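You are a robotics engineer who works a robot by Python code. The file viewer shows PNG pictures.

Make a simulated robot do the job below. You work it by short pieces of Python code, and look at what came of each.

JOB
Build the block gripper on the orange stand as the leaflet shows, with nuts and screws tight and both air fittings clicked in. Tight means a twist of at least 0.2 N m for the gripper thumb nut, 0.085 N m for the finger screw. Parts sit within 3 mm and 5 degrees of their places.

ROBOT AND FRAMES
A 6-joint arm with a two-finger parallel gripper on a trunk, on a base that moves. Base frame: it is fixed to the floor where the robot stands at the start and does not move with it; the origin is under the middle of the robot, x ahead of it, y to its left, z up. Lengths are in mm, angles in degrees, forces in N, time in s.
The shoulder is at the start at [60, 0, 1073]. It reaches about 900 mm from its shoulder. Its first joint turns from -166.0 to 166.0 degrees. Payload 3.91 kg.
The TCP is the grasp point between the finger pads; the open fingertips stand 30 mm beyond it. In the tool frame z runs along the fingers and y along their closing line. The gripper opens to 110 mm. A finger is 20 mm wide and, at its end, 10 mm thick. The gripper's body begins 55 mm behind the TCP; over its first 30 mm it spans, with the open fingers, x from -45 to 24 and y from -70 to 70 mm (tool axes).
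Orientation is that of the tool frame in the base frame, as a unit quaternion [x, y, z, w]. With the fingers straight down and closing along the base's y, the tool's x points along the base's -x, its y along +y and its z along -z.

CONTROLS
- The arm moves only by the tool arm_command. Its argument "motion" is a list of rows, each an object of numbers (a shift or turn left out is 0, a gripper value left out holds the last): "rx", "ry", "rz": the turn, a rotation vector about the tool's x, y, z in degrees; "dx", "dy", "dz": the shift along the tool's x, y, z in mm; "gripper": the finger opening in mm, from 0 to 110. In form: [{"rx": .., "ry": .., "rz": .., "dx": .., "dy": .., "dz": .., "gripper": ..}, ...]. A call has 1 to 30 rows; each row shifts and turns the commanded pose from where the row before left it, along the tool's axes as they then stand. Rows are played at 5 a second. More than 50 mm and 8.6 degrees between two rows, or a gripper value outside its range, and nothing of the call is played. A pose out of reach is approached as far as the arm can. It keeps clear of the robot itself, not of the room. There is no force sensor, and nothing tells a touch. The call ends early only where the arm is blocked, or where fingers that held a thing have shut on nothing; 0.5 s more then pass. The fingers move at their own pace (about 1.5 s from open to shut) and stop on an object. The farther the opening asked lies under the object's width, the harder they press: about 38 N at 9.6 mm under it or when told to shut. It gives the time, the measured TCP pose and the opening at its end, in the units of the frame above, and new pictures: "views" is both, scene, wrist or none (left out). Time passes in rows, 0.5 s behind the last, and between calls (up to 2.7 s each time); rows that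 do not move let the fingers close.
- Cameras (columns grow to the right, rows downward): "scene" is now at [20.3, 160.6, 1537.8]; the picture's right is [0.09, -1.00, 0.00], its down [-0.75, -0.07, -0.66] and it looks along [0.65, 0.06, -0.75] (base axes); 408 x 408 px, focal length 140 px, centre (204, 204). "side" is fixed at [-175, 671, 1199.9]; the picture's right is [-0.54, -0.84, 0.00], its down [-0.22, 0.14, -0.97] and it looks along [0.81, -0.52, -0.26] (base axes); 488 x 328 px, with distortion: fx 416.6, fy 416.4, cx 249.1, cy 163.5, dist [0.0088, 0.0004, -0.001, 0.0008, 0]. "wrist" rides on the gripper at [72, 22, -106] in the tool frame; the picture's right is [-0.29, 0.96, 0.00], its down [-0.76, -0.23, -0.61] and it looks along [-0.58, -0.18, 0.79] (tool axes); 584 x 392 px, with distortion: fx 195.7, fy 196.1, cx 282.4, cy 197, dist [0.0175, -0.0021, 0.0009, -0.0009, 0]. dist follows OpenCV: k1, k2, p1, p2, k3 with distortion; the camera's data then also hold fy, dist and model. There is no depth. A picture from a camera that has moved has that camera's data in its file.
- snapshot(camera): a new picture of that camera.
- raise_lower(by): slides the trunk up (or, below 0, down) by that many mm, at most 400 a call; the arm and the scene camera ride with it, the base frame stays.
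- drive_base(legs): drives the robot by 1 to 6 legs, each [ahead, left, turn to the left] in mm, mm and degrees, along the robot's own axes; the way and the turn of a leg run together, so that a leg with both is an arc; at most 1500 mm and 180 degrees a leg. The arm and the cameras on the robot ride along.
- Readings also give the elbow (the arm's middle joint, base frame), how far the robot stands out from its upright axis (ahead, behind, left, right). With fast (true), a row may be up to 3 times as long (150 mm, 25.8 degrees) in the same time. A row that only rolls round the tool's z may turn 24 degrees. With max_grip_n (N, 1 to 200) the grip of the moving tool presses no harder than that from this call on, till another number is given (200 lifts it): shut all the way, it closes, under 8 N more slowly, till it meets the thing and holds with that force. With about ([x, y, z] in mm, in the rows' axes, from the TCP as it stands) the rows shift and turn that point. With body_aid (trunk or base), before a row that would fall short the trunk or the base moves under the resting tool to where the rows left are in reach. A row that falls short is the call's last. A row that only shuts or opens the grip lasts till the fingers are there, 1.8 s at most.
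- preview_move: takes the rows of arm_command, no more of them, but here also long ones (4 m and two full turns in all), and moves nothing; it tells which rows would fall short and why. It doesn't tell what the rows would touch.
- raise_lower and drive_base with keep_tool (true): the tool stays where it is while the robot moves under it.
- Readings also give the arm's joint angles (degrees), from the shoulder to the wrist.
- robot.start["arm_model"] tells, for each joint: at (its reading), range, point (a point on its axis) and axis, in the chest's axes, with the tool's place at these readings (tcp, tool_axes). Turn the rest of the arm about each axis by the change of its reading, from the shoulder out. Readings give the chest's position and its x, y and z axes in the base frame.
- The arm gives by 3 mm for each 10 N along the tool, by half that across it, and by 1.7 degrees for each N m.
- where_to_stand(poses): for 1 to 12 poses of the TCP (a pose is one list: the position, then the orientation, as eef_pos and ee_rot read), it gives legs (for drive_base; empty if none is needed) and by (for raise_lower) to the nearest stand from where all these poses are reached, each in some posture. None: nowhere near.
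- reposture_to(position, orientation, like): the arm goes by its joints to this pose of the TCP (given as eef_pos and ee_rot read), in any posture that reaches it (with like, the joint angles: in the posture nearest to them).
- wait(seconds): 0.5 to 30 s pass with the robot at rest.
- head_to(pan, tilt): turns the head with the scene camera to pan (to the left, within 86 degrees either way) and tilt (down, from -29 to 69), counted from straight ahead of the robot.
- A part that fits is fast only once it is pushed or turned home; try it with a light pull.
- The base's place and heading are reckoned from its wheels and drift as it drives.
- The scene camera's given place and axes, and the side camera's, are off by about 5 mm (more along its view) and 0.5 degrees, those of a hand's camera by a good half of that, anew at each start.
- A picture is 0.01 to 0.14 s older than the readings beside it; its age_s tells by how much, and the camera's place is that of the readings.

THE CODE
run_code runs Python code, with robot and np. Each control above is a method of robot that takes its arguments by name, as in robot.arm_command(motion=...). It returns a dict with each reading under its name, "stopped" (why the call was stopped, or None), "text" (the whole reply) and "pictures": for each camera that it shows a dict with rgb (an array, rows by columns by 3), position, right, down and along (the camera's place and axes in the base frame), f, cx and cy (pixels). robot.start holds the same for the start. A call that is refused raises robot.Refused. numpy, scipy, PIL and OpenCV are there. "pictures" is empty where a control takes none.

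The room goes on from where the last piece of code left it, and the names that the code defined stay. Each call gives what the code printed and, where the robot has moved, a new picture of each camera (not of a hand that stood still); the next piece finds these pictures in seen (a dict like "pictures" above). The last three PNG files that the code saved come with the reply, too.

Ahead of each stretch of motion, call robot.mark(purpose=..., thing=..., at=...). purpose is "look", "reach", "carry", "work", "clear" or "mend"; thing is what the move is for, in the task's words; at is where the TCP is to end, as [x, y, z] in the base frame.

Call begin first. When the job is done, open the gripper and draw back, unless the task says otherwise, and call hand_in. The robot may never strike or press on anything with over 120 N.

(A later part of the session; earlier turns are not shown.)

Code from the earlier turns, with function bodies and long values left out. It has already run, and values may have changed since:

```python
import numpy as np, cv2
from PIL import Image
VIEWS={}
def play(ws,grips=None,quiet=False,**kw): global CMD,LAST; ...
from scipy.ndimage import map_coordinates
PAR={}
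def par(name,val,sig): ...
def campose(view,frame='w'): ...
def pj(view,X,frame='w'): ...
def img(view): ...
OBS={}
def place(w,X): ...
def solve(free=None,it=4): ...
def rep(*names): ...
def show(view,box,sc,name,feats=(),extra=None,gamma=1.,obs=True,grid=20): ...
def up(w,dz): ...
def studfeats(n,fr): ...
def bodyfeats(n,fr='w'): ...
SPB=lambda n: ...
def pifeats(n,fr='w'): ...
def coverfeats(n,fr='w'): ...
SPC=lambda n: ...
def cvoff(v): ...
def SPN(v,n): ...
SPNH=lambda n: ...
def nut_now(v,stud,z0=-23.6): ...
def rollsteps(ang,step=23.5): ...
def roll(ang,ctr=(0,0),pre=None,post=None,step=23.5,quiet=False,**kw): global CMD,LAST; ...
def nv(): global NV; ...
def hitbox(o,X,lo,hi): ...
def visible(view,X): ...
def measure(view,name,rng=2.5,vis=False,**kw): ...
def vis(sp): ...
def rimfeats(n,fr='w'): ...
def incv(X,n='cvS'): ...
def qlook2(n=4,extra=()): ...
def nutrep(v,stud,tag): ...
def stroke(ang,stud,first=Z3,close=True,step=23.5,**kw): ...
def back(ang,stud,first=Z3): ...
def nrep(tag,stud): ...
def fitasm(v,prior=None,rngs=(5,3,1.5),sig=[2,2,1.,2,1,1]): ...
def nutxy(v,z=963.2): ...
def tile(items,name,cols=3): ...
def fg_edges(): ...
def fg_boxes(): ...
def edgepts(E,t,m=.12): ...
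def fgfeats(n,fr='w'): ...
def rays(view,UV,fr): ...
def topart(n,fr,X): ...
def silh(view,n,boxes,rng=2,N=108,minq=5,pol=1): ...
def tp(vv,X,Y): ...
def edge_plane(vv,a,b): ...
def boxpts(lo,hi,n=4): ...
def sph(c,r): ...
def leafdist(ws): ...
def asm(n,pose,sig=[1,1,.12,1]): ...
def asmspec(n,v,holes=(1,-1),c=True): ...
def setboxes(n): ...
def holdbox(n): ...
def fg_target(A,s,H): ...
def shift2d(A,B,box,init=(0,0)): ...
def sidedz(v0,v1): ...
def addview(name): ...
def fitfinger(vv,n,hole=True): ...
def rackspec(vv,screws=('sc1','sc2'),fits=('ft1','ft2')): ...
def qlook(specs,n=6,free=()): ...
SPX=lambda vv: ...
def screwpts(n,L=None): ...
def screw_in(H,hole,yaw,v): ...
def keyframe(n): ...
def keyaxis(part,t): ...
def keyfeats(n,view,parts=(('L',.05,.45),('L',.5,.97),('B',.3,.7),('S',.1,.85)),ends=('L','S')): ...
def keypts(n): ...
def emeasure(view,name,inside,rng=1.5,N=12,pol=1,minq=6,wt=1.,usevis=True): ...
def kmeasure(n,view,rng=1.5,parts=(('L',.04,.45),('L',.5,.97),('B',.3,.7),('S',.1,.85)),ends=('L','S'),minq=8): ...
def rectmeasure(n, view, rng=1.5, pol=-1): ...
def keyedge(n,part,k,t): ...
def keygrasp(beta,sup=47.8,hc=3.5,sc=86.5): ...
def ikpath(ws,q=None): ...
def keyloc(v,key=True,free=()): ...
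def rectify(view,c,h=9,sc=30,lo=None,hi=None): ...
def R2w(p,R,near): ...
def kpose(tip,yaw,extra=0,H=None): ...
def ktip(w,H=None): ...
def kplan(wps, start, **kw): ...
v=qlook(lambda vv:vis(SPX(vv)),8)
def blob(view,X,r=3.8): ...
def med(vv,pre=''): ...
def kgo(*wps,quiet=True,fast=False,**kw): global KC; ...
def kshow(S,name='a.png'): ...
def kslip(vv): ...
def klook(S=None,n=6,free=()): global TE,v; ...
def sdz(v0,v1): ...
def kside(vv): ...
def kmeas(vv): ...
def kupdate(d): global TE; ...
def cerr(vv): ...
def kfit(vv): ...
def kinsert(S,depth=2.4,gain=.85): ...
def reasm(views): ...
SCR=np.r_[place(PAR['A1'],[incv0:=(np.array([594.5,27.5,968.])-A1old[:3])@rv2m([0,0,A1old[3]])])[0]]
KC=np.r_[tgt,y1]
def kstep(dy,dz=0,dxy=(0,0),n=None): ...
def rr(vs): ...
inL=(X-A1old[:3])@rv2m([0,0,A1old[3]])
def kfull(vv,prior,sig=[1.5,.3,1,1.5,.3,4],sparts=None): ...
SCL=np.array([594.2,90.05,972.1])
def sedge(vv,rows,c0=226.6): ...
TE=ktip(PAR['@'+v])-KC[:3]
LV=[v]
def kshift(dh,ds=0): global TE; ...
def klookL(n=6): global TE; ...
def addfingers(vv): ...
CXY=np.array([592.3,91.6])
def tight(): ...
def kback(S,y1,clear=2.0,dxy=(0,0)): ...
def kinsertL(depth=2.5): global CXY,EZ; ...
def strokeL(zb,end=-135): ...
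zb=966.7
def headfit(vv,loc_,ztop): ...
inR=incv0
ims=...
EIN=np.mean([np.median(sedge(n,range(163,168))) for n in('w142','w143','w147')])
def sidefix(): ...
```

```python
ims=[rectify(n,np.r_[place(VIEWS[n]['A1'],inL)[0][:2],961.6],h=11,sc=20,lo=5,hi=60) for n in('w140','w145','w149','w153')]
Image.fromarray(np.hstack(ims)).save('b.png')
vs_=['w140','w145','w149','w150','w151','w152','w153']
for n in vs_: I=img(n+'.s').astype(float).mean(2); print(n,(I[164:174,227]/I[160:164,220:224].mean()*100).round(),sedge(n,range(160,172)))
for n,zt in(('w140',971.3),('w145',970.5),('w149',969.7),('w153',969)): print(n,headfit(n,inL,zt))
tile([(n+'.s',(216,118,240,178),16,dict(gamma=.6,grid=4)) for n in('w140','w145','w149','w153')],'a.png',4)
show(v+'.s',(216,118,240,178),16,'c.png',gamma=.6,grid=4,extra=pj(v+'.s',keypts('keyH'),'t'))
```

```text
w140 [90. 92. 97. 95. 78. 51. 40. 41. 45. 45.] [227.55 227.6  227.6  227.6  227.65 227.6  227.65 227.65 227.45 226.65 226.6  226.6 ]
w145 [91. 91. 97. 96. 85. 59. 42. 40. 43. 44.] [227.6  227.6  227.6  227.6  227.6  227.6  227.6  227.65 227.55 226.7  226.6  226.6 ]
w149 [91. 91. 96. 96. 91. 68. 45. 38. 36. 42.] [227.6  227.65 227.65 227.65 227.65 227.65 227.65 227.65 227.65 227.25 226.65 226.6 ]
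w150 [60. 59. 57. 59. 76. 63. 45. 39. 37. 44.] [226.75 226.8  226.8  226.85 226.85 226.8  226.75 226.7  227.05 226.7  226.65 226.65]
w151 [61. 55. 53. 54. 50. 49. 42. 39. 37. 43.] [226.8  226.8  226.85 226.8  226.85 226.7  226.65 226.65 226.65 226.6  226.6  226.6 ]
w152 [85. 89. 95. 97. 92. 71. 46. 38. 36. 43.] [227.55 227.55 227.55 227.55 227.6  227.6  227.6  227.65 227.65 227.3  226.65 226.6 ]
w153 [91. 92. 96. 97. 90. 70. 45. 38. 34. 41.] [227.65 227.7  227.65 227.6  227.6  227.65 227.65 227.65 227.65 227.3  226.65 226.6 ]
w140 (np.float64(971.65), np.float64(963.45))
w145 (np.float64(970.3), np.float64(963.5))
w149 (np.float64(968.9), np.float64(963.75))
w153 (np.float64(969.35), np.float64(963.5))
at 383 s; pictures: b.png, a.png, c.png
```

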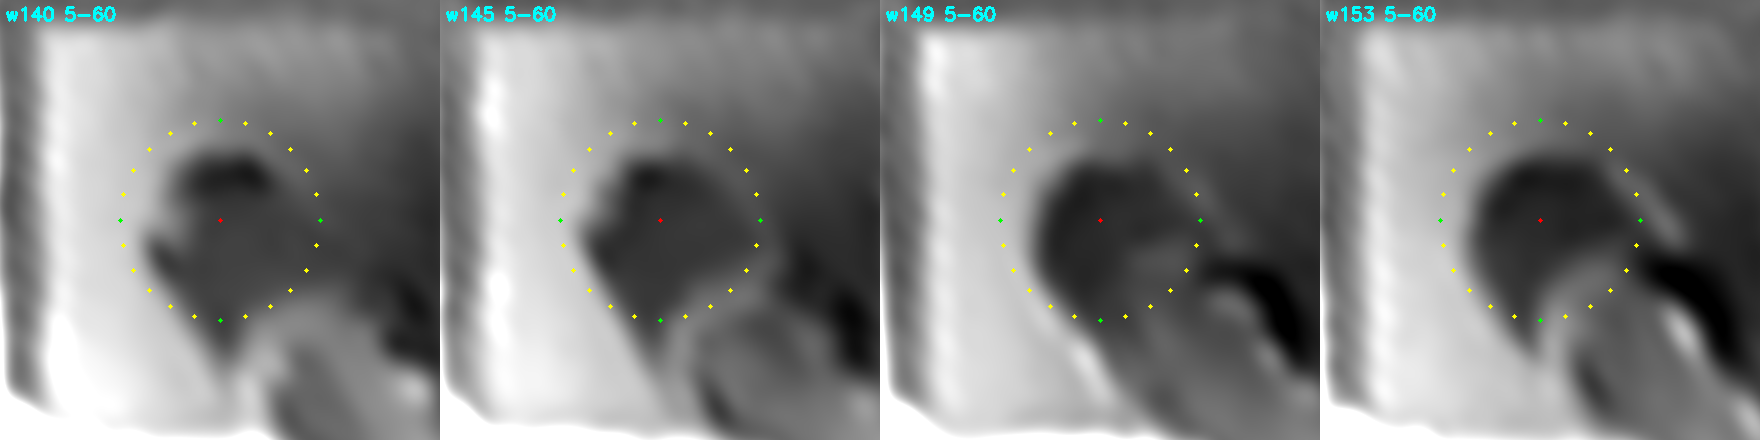

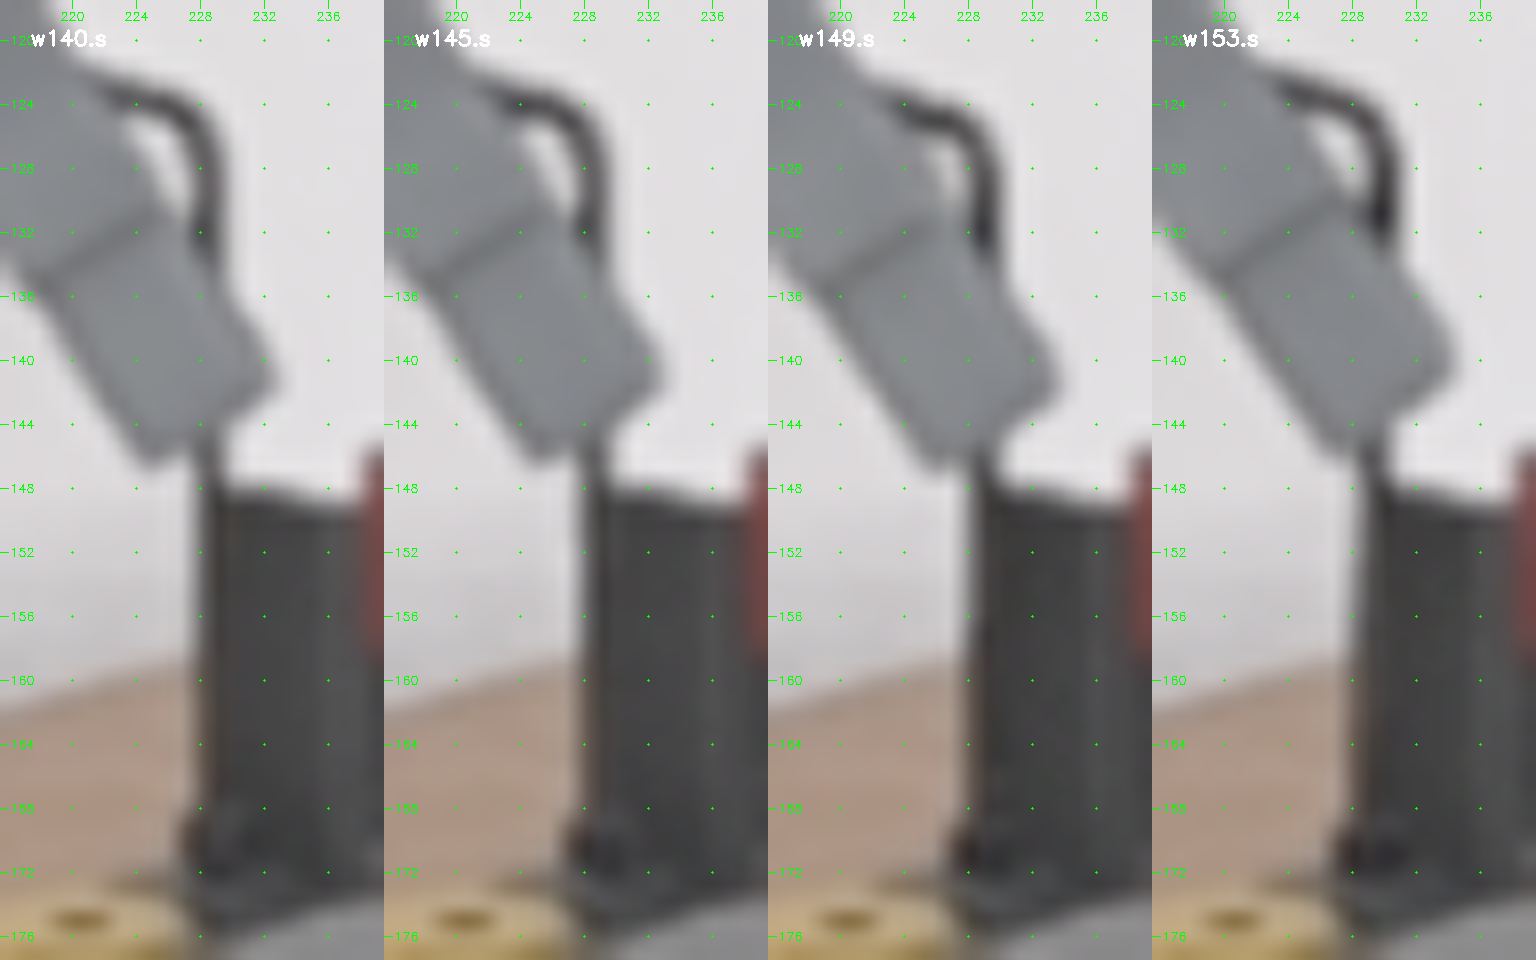

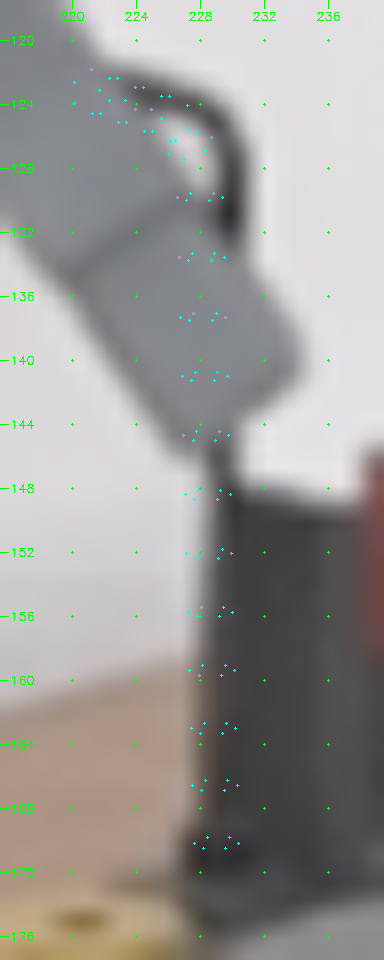

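```python
def ksidefit(vv,prior,insock=True):
    for k in [k for k in OBS if k[1].startswith('keyH')]: OBS.pop(k)
    par('keyHn',prior,[2,.05,2,2,.05,2]); s=vv+'.s'
    for rg in (1.5,1.2,1,1):
        z0=(1012-ktip(PAR['@'+vv],PAR['keyHn'])[2])/83.7
        kmeasure('keyHn',s,rg,parts=(('L',.08,.2),('L',.3,.47),('L',z0+.02,z0+.05),('L',.92,.99),('B',.15,.85)),ends=(),minq=30)
        for k in [k for k in OBS if k[0]==s and k[1].startswith('keyHn')]: OBS[k]['M']=OBS[k]['M']+.22*OBS[k]['N']
        kmeasure('keyHn',vv,rg,parts=(('S',.58,.8),),ends=(),minq=12)
        solve(['keyHn'])
    rep('keyHn'); med(s,'keyHn'); med(vv,'keyHn'); print('tip',ktip(PAR['@'+vv],PAR['keyHn']),'socket',VIEWS[vv]['S'])
    return PAR['keyHn'].copy()
ksidefit('w140',[28.6,0,76,31.3,-.45,22]); ksidefit('w145',[30.3,0,76,32,-.45,22]); ksidefit('w149',[32.3,-.1,75.3,33.5,-.45,22]); H=ksidefit(v,[34.6,-.15,74.3,35.2,-.45,22])
show(v+'.s',(216,118,240,178),16,'c.png',gamma=.6,grid=4,extra=pj(v+'.s',keypts('keyHn'),'t'))
b=np.radians(H[3]); print('pad contact s',(H[2]-31.7)/np.cos(b),(H[0]+10)/np.sin(b),'lowest corner',(H[2]-31.7)*np.cos(b)+(H[0]-10)*np.sin(b))
```

```text
keyHn [28.82  0.   76.52 31.82 -0.45 21.68] +- [0.35 0.05 0.43 0.17 0.05 1.97]
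w140.s {'keyHn.L1_0.08_0.20': -0.02, 'keyHn.L1_0.30_0.47': 0.08, 'keyHn.L4_0.54_0.57': 0.18, 'keyHn.L1_0.54_0.57': 0.18, 'keyHn.L4_0.92_0.99': 0.07, 'keyHn.B4_0.15_0.85': -0.07, 'keyHn.B1_0.15_0.85': -0.02}
w140 {}
tip [593.46  89.95 968.73] socket [593.47  89.89 972.1 ]
keyHn [29.82  0.   76.67 32.37 -0.45 21.82] +- [0.36 0.05 0.43 0.17 0.05 1.97]
w145.s {'keyHn.L1_0.08_0.20': -0.1, 'keyHn.L1_0.30_0.47': 0.09, 'keyHn.L4_0.54_0.57': 0.07, 'keyHn.L1_0.54_0.57': 0.09, 'keyHn.L4_0.92_0.99': 0.09, 'keyHn.B4_0.15_0.85': -0.07, 'keyHn.B1_0.15_0.85': -0.01}
w145 {}
tip [593.87  89.58 968.26] socket [593.5   89.86 971.3 ]
keyHn [32.66 -0.1  76.33 34.09 -0.45 22.15] +- [0.36 0.05 0.42 0.17 0.05 1.97]
w149.s {'keyHn.L1_0.08_0.20': -0.02, 'keyHn.L1_0.30_0.47': -0.02, 'keyHn.L4_0.56_0.59': -0.02, 'keyHn.L1_0.56_0.59': 0.08, 'keyHn.L4_0.92_0.99': 0.08, 'keyHn.B4_0.15_0.85': 0.09, 'keyHn.B1_0.15_0.85': 0.07}
w149 {}
tip [593.84  89.94 966.75] socket [593.2   90.01 970.5 ]
keyHn [35.82 -0.15 74.72 36.64 -0.45 21.96] +- [0.37 0.05 0.39 0.17 0.05 1.98]
w153.s {'keyHn.L1_0.08_0.20': -0.01, 'keyHn.L1_0.30_0.47': -0.11, 'keyHn.L4_0.55_0.58': 0.08, 'keyHn.L1_0.55_0.58': 0.18, 'keyHn.L4_0.92_0.99': 0.08, 'keyHn.B4_0.15_0.85': 0.05, 'keyHn.B1_0.15_0.85': 0.07}
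w153 {}
tip [594.3   90.02 967.77] socket [593.28  89.86 969.7 ]
pad contact s 53.61180390175429 76.78494409318624 lowest corner 49.929241881489055
at 383 s; pictures: c.png
```

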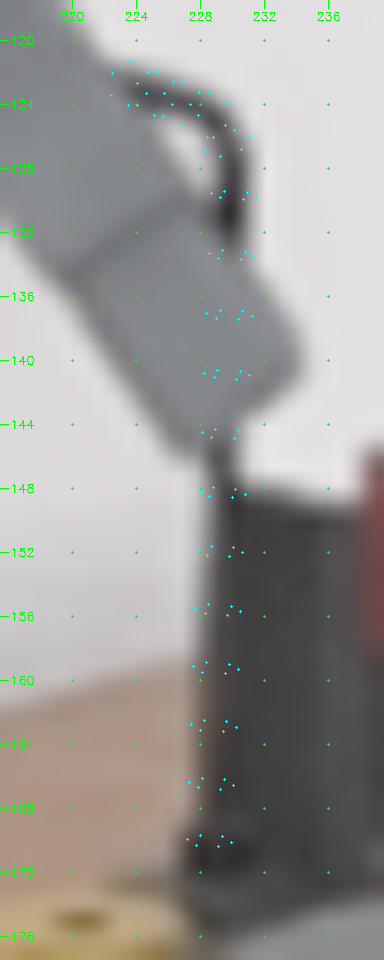

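```python
def kback2(S,y1,H,cxy,z):
    """lift straight out, then wind back with the key's new place in the hand"""
    y0=KC[3]; pre=[kpose(np.r_[KC[:2],KC[2]+2.5],y0+1.5),kpose(np.r_[KC[:2],KC[2]+6],y0+3)]
    PAR['keyH'][:]=H; t=ktip(pre[-1])
    ws,P=kplan([np.r_[t[:2],z+2.5,y0+30],np.r_[cxy,z+2.5,y1-30],np.r_[cxy,z,y1]],np.r_[t,y0+3],wmax=12,acc=14)
    ws=np.vstack([pre,ws]); Q,ok=ikpath(ws); print(len(ws),ok.all(),leafdist(ws),abs(np.diff(Q,axis=0)).max(0)); assert ok.all() and leafdist(ws)>30
    play(ws,quiet=True,fast=True); KC[:]=P[-1][:4]
H=H+[-.4*np.cos(b)-.7*np.sin(b),0,.4*np.sin(b)-.7*np.cos(b),0,0,0]; SCL[2]=969.2
kback2(SCL,170,H,[591.9,91.5],SCL[2]+2.6-2.8); klookL(10); vh=v
print('left',headfit(v,inL,969.4),'right',headfit(v,inR,967.9),sedge(v,range(160,172)))
I=img(v+'.s').astype(float).mean(2); print((I[164:174,227]/I[160:164,220:224].mean()*100).round())
kshow(SCL)
ims=[rectify(n,np.r_[place(VIEWS[n]['A1'],l)[0][:2],961.6],h=12,sc=18,lo=0,hi=hi) for l,hi in((inL,70),(inR,45)) for n in('w146','w150',v)]
Image.fromarray(np.vstack([np.hstack(ims[:3]),np.hstack(ims[3:])])).save('b.png')
tile([(n+'.s',(220,160,236,178),24,dict(gamma=.6,grid=2)) for n in('w146','w150','w151',v)],'c.png',4)
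```

```text
30 True 66.81955977895244 [ 6.77  3.83  0.    5.11 31.74  9.42 44.85]
w154 t 389.6 yaw 170 tipz 971.22 off [-0.25 -0.57  2.02] offh -0.14 TE [ 0.89 -2.08  2.22] rot [-0.23  0.06  0.3 ] gap 4.1 roll 17.2 asm [0.59 0.17] [594.14  58.62  91.73]
left (np.float64(969.45), np.float64(963.5)) right (np.float64(968.45), np.float64(962.85)) [226.6  226.6  226.65 226.65 226.65 226.65 226.65 226.65 226.7  226.75 226.65 226.65]
[50. 50. 51. 52. 64. 66. 46. 39. 36. 42.]
at 390 s; pictures: scene, wrist, side, a.png, b.png, c.png
```

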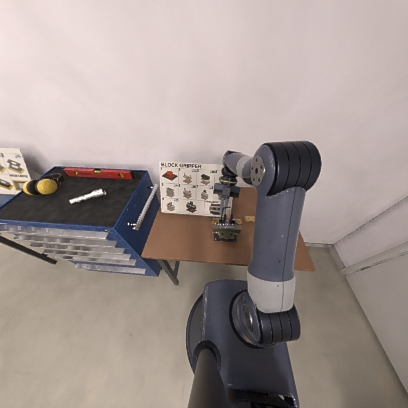

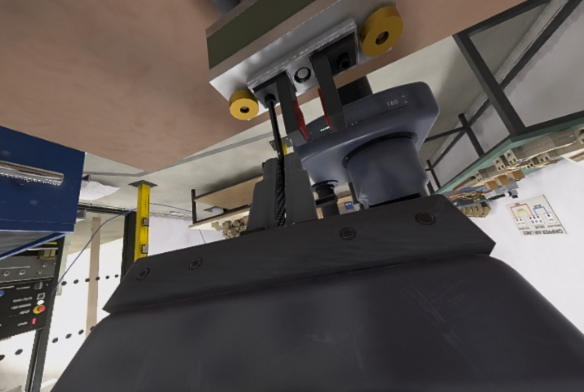

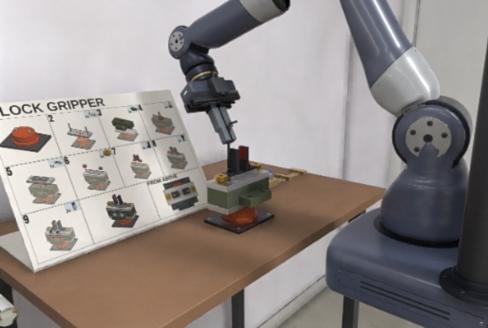

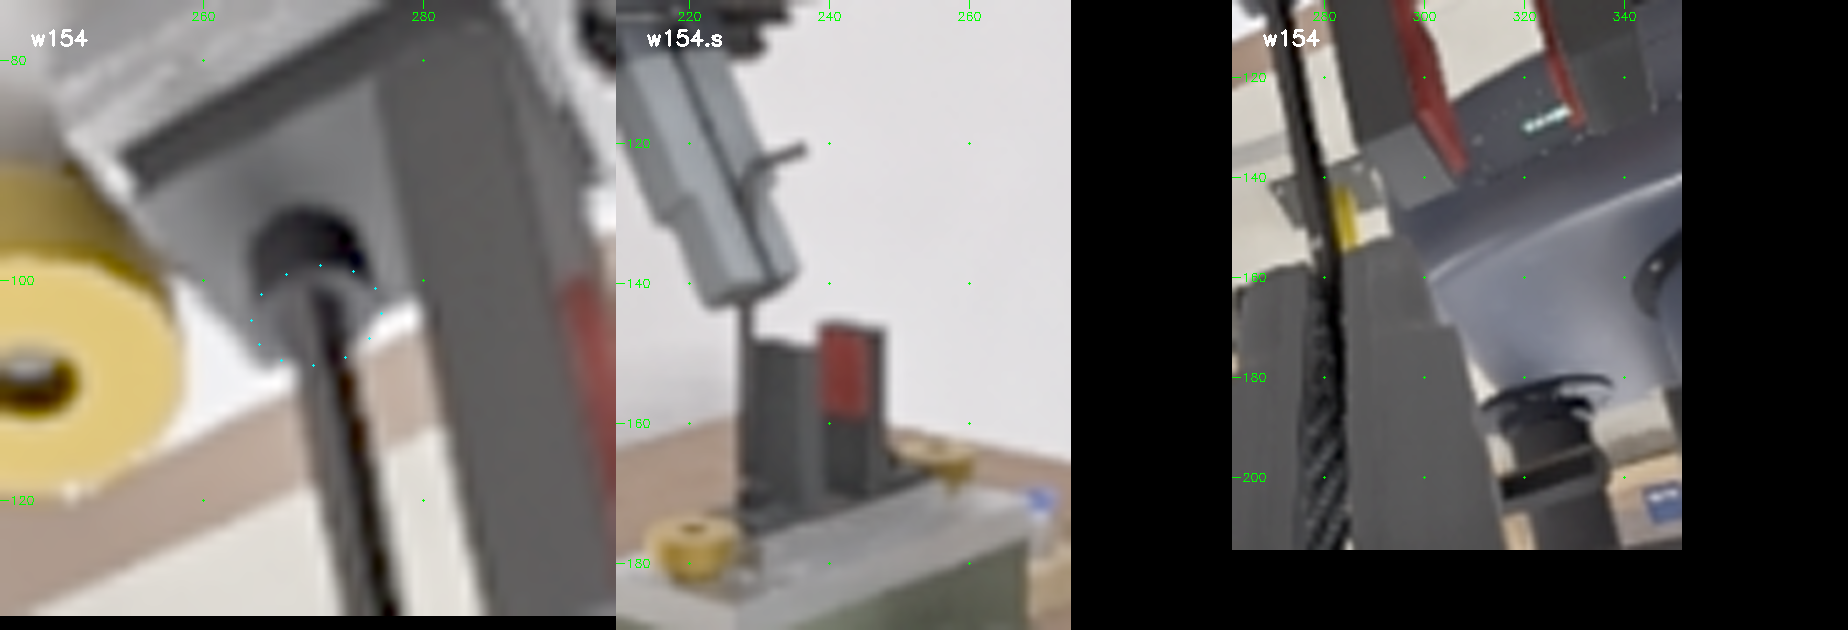

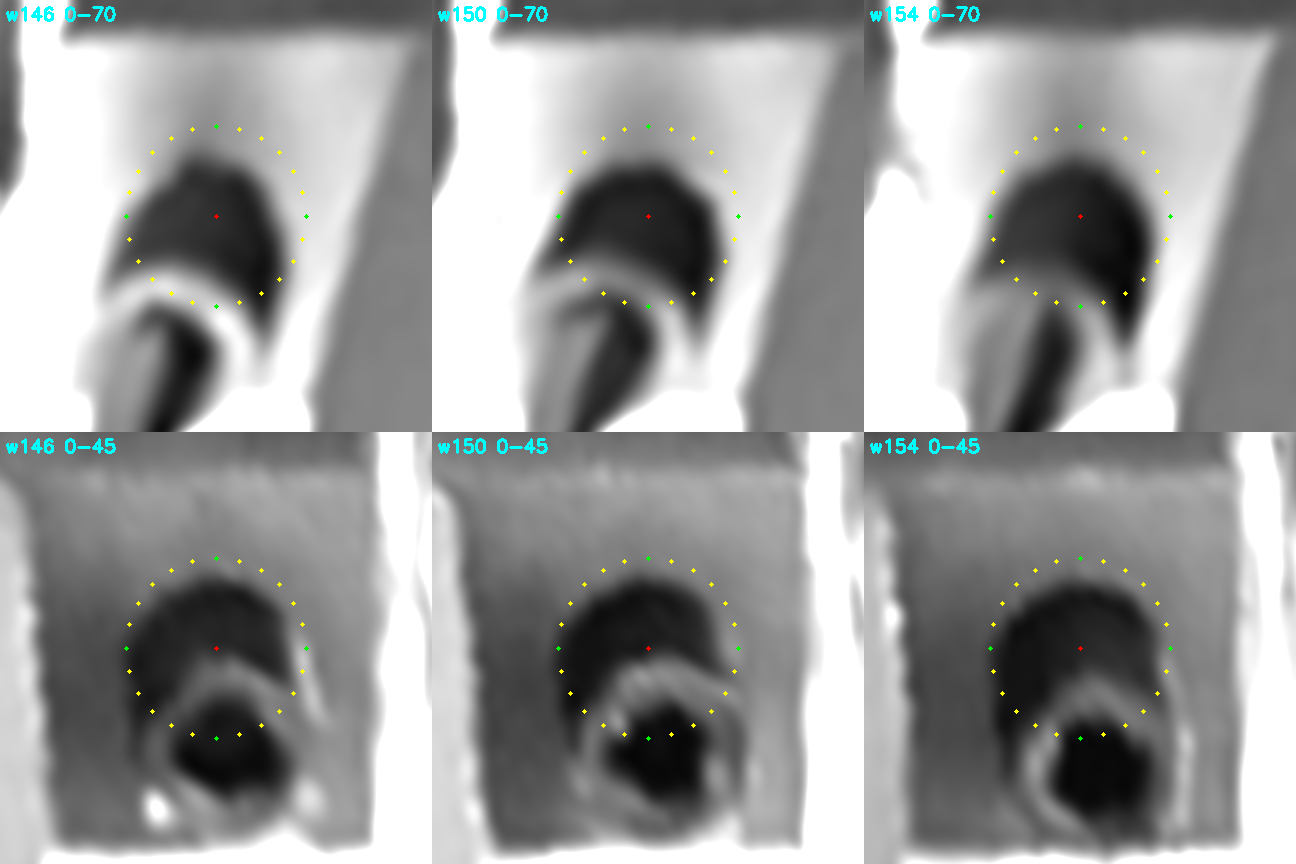

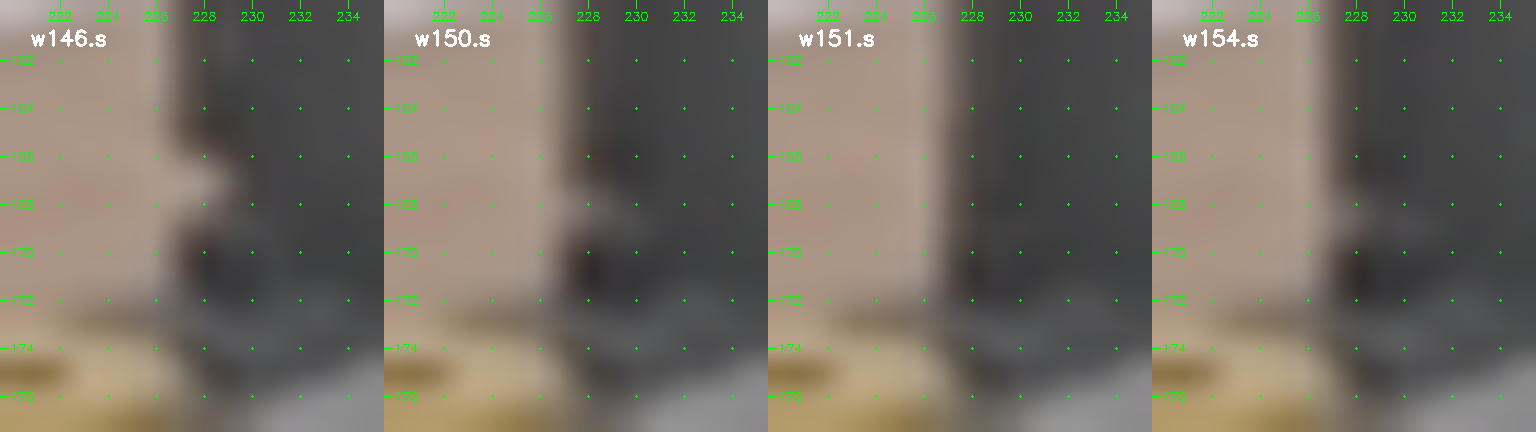

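```python
def pivot(H,dh):
    H=np.array(H,float); b0=np.radians(H[3]); b1=b0+dh/92.3; H[0]+=92.3*(np.sin(b1)-np.sin(b0)); H[2]+=92.3*(np.cos(b1)-np.cos(b0)); H[3]=np.degrees(b1); return H
def sarea(vv,rows):
    """left edge of the dark key (or head) in the side picture, by area"""
    I=img(vv+'.s').astype(float).mean(2); out=[]
    for r in rows: bg=I[r,221:224].mean(); dk=I[r,230:233].mean(); out.append(223.5+((I[r,224:230]-dk)/(bg-dk)).sum())
    return np.mean(out)
for n in('w137','w138','w139','w140','w141','w142','w143','w144','w145','w146','w147','w148','w149','w150','w151','w152','w153','w154'): print(n,round(sarea(n,[162,163,164,165]),2),end='; ')
PAR['keyH'][:]=pivot(PAR['keyH'],2.75); kshift(0); print(KC[:3]+TE-SCL)
d=(SCL-(KC[:3]+TE)); tgt=KC[:3]+d*[1,.85,1]+[.35,0,.5]; play([kpose(tgt+[0,0,.7],170),kpose(tgt,170)],quiet=True); KC[:3]=tgt
klookL(8); print(sarea(v,[162,163,164,165])); kshow(SCL)
```

```text
w137 227.71; w138 227.54; w139 227.68; w140 227.86; w141 226.56; w142 227.77; w143 227.91; w144 227.84; w145 227.88; w146 226.81; w147 227.92; w148 227.81; w149 227.88; w150 227.14; w151 227.19; w152 227.82; w153 227.96; w154 226.93; [ 2.46 -1.02  2.06]
w155 t 390.5 yaw 170 tipz 969.74 off [0.66 0.1  0.54] offh 0.64 TE [ 1.33 -1.71  2.25] rot [-0.19 -0.03  0.37] gap 4.1 roll 19.1 asm [0.59 0.17] [594.17  58.72  91.54]
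227.23560268027697
at 390 s; pictures: scene, wrist, side, a.png
```

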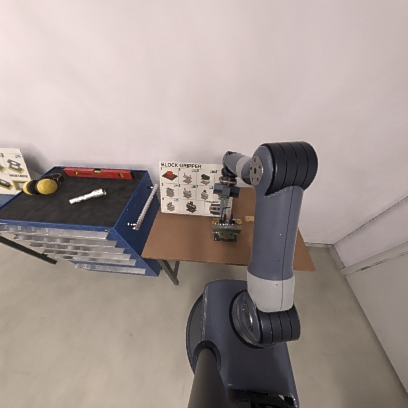

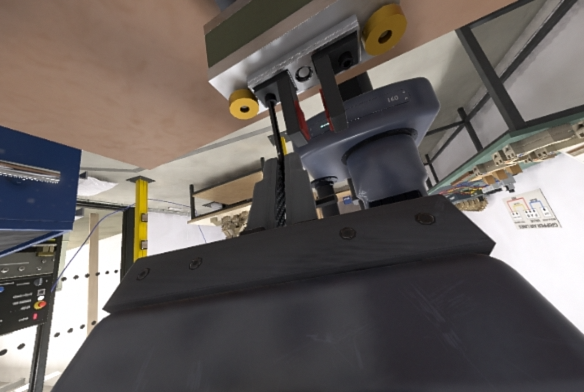

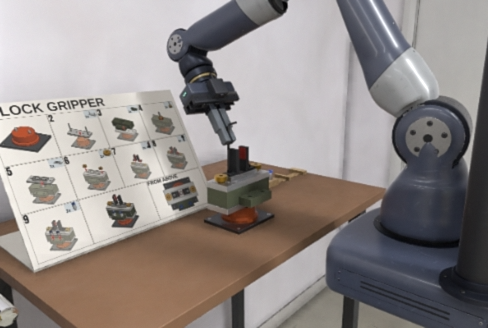

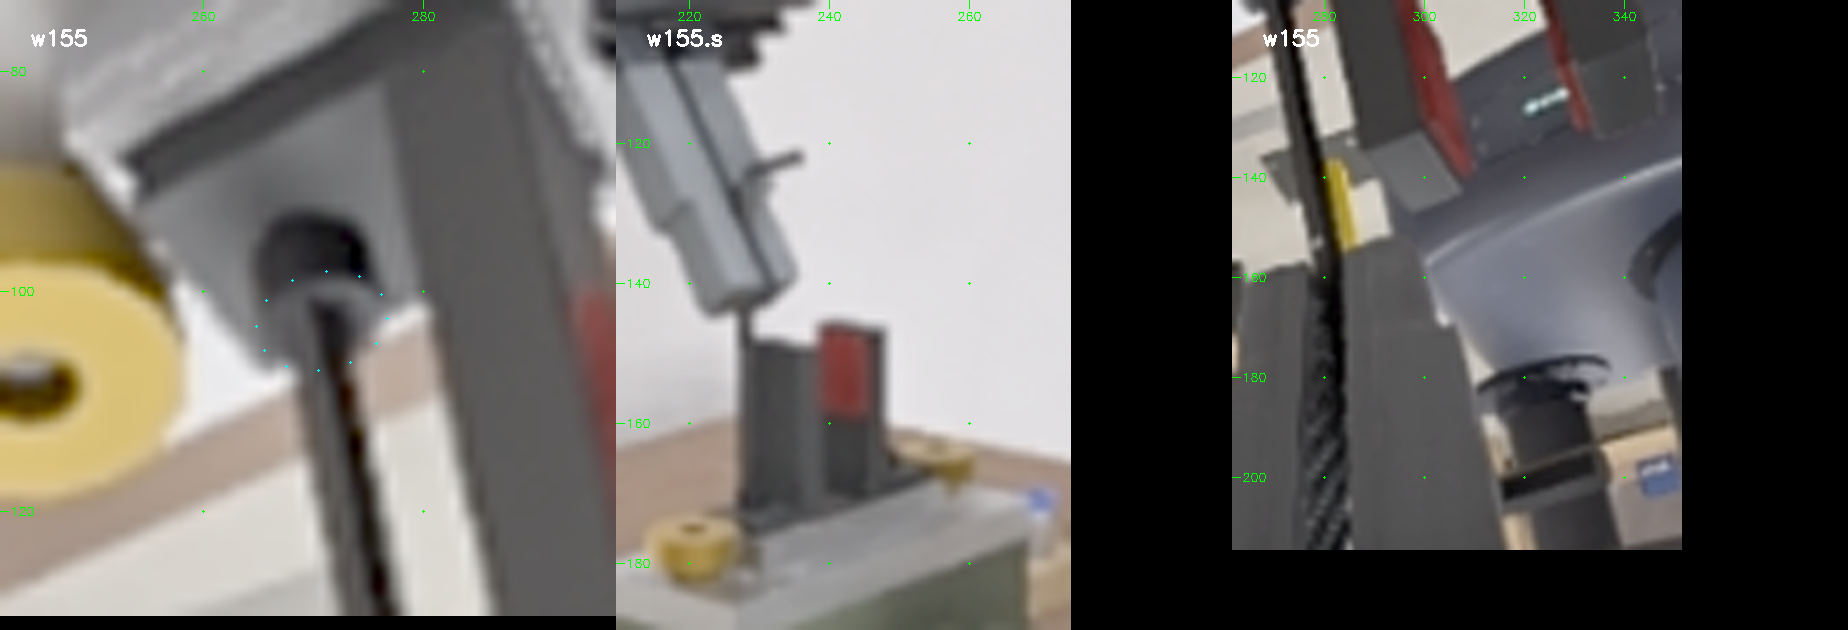

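```python
PAR['keyH'][3]-=.5; kshift(.6); EZ=TE[2]
c=KC[:2]+[-1.05,-.3]; P=[np.r_[c,KC[2],170],np.r_[c,SCL[2]-.8-EZ,170],np.r_[c,SCL[2]-2.2-EZ,169]]
play([kpose(p[:3],p[3]) for p in P],quiet=True); KC[:]=P[-1]; klookL(8); print(sarea(v,[162,163,164,165])); kshow(SCL)
```

```text
w156 t 391.2 yaw 169 tipz 968.46 off [ 0.33 -0.29 -0.74] offh 0.38 TE [ 1.47 -1.56  3.71] rot [-0.09  0.15  0.55] gap 4.1 roll 16.3 asm [0.59 0.12] [594.09  58.85  91.38]
227.86270071378547
at 391 s; pictures: scene, wrist, side, a.png
```

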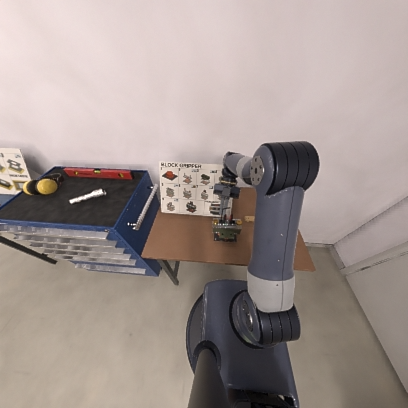

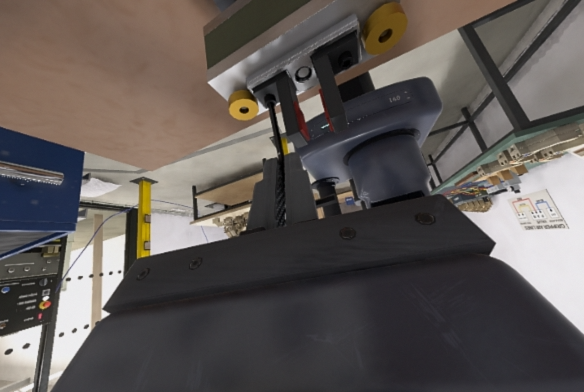

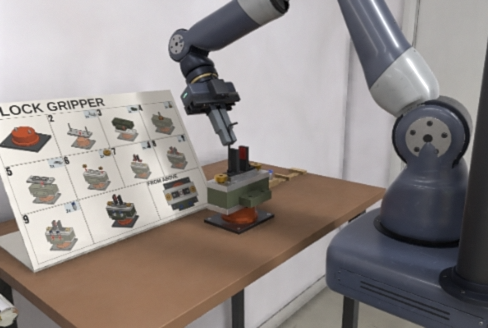

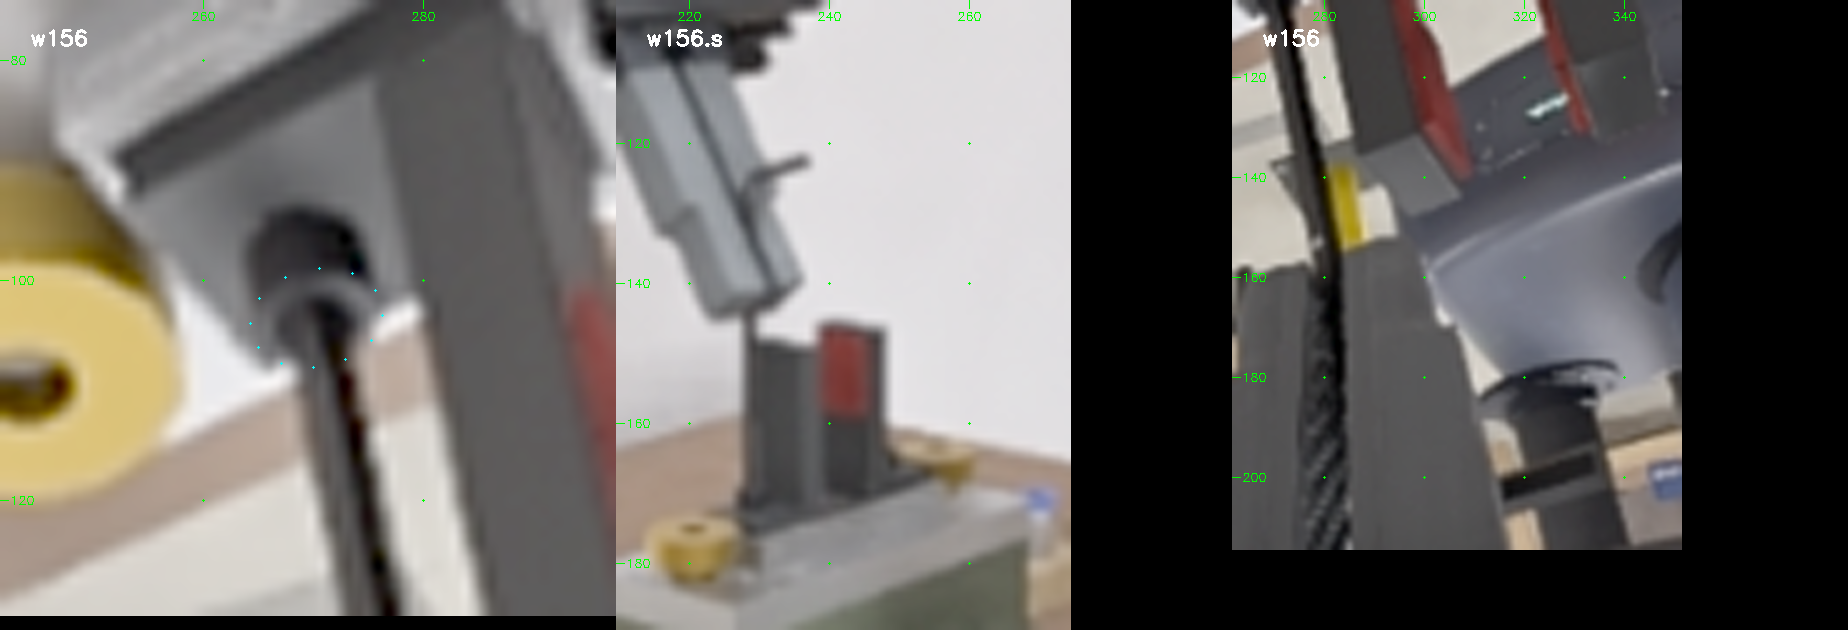

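```python
CXY=KC[:2]+[.2,.1]
kgo(np.r_[CXY,963.4,160],np.r_[CXY,963.0,100],wmax=6,acc=28,blend=10); klookL(); print('pull',cerr(v),sarea(v,[162,163,164,165])); kshow(SCL)
def srow(vv,cols):
    I=img(vv+'.s').astype(float).mean(2); a=I[118:132,cols].mean(1); wt=np.clip(min(a[0],a[-1])-10-a,0,None); return round(118+wt@np.arange(14)/wt.sum(),2)
for n in('w144','w148','w152',v): print(n,srow(n,[238,239,240]))
tile([(n+'.s',(216,118,246,178),14,dict(gamma=.6,grid=4)) for n in('w144','w148','w152',v)],'b.png',4)
```

```text
w157 t 394.2 yaw 100 tipz 966.45 off [ 0.4   0.45 -2.75] offh -0.38 TE [ 1.45 -0.92  3.45] rot [ 0.28 -0.27  0.17] gap 4.1 roll 12.9 asm [0.5  0.14] [594.07  58.85  91.14]
pull [0.6  0.63] 227.85848491413807
w144 125.45
w148 125.52
w152 124.83
w157 126.56
at 394 s; pictures: scene, wrist, side, a.png, b.png
```

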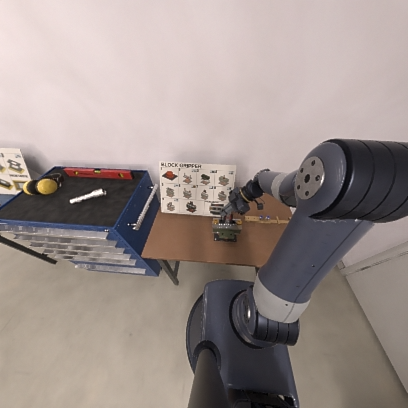

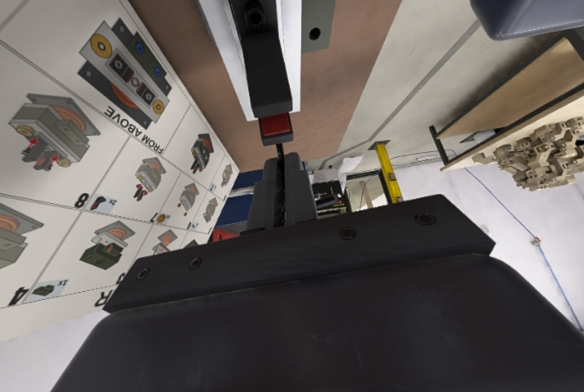

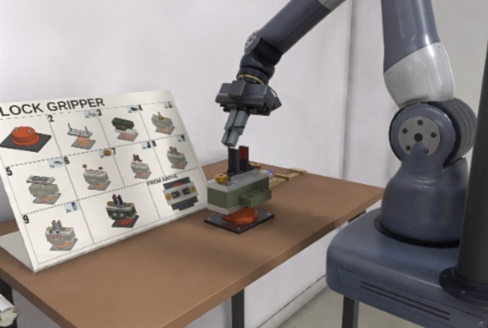

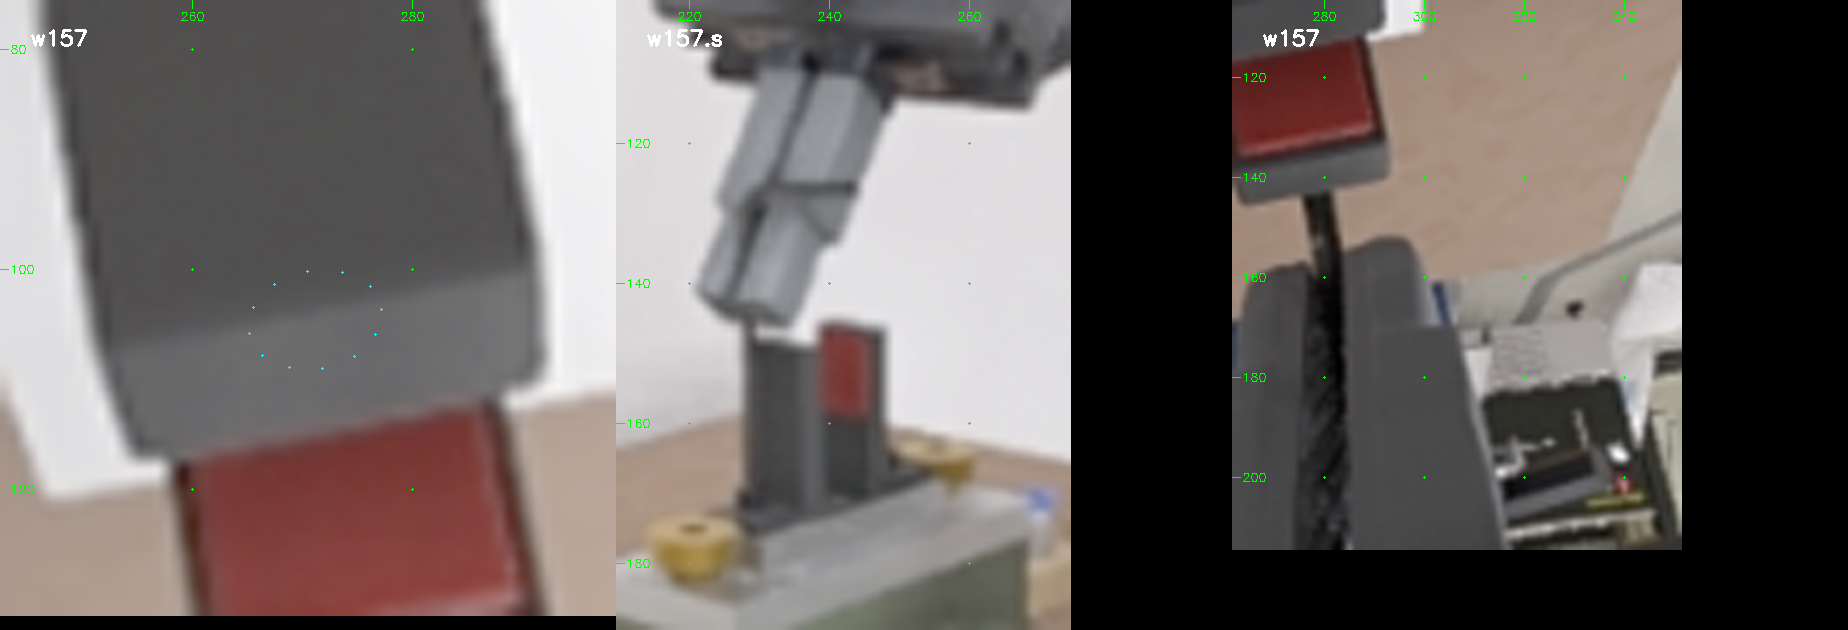

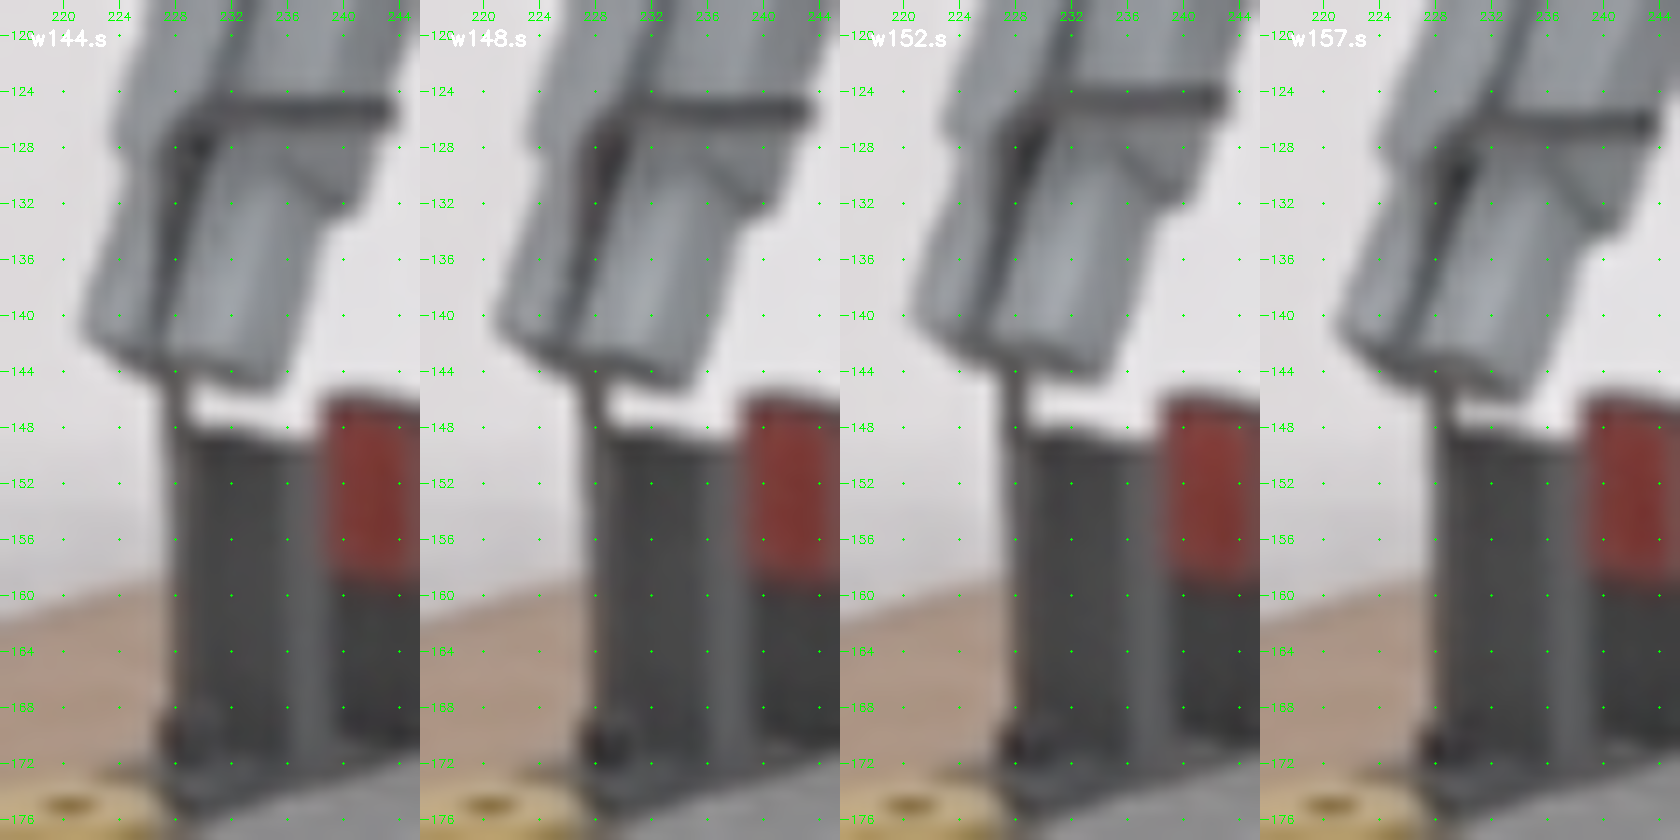

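```python
def kturn(y1,dz=0,dxy=(0,0),dh=0,wmax=7.5):
    n=max(1,int(np.ceil(abs(y1-KC[3])/wmax))); H0=PAR['keyH'].copy(); ws=[]
    for f in np.arange(1,n+1)/n: p=KC+np.r_[dxy,dz,y1-KC[3]]*f; ws.append(kpose(p[:3],p[3],H=pivot(H0,dh*f)))
    Q,ok=ikpath(ws); assert ok.all() and leafdist(ws)>25,(ok,leafdist(ws))
    play(ws,quiet=True); KC[:]=p; PAR['keyH'][:]=pivot(H0,dh)
def rollshow(vs): tile([(n,(308,182,348,212),9,dict(gamma=.6,grid=10)) for n in vs],'b.png',5)
PAR['keyH'][:]=pivot(PAR['keyH'],.4); kshift(0)
kturn(-60,-.45,(.1,.1),.6); klookL(); print('pull',cerr(v),sarea(v,[162,163,164,165]),headfit(v,inL,968.7)); kshow(SCL); RV=[v]; rollshow(['w139','w156']+RV)
```

```text
w158 t 399.0 yaw -60 tipz 966.97 off [-0.55  0.57 -2.23] offh 0.77 TE [ 0.68 -0.21  4.42] rot [-0.22  0.2   0.22] gap 4.1 roll 23.3 asm [0.65 0.14] [594.41  59.14  91.12]
pull [-0.46 -0.5 ] 227.76051795612236 (np.float64(968.7), np.float64(963.6))
at 399 s; pictures: scene, wrist, side, a.png, b.png
```

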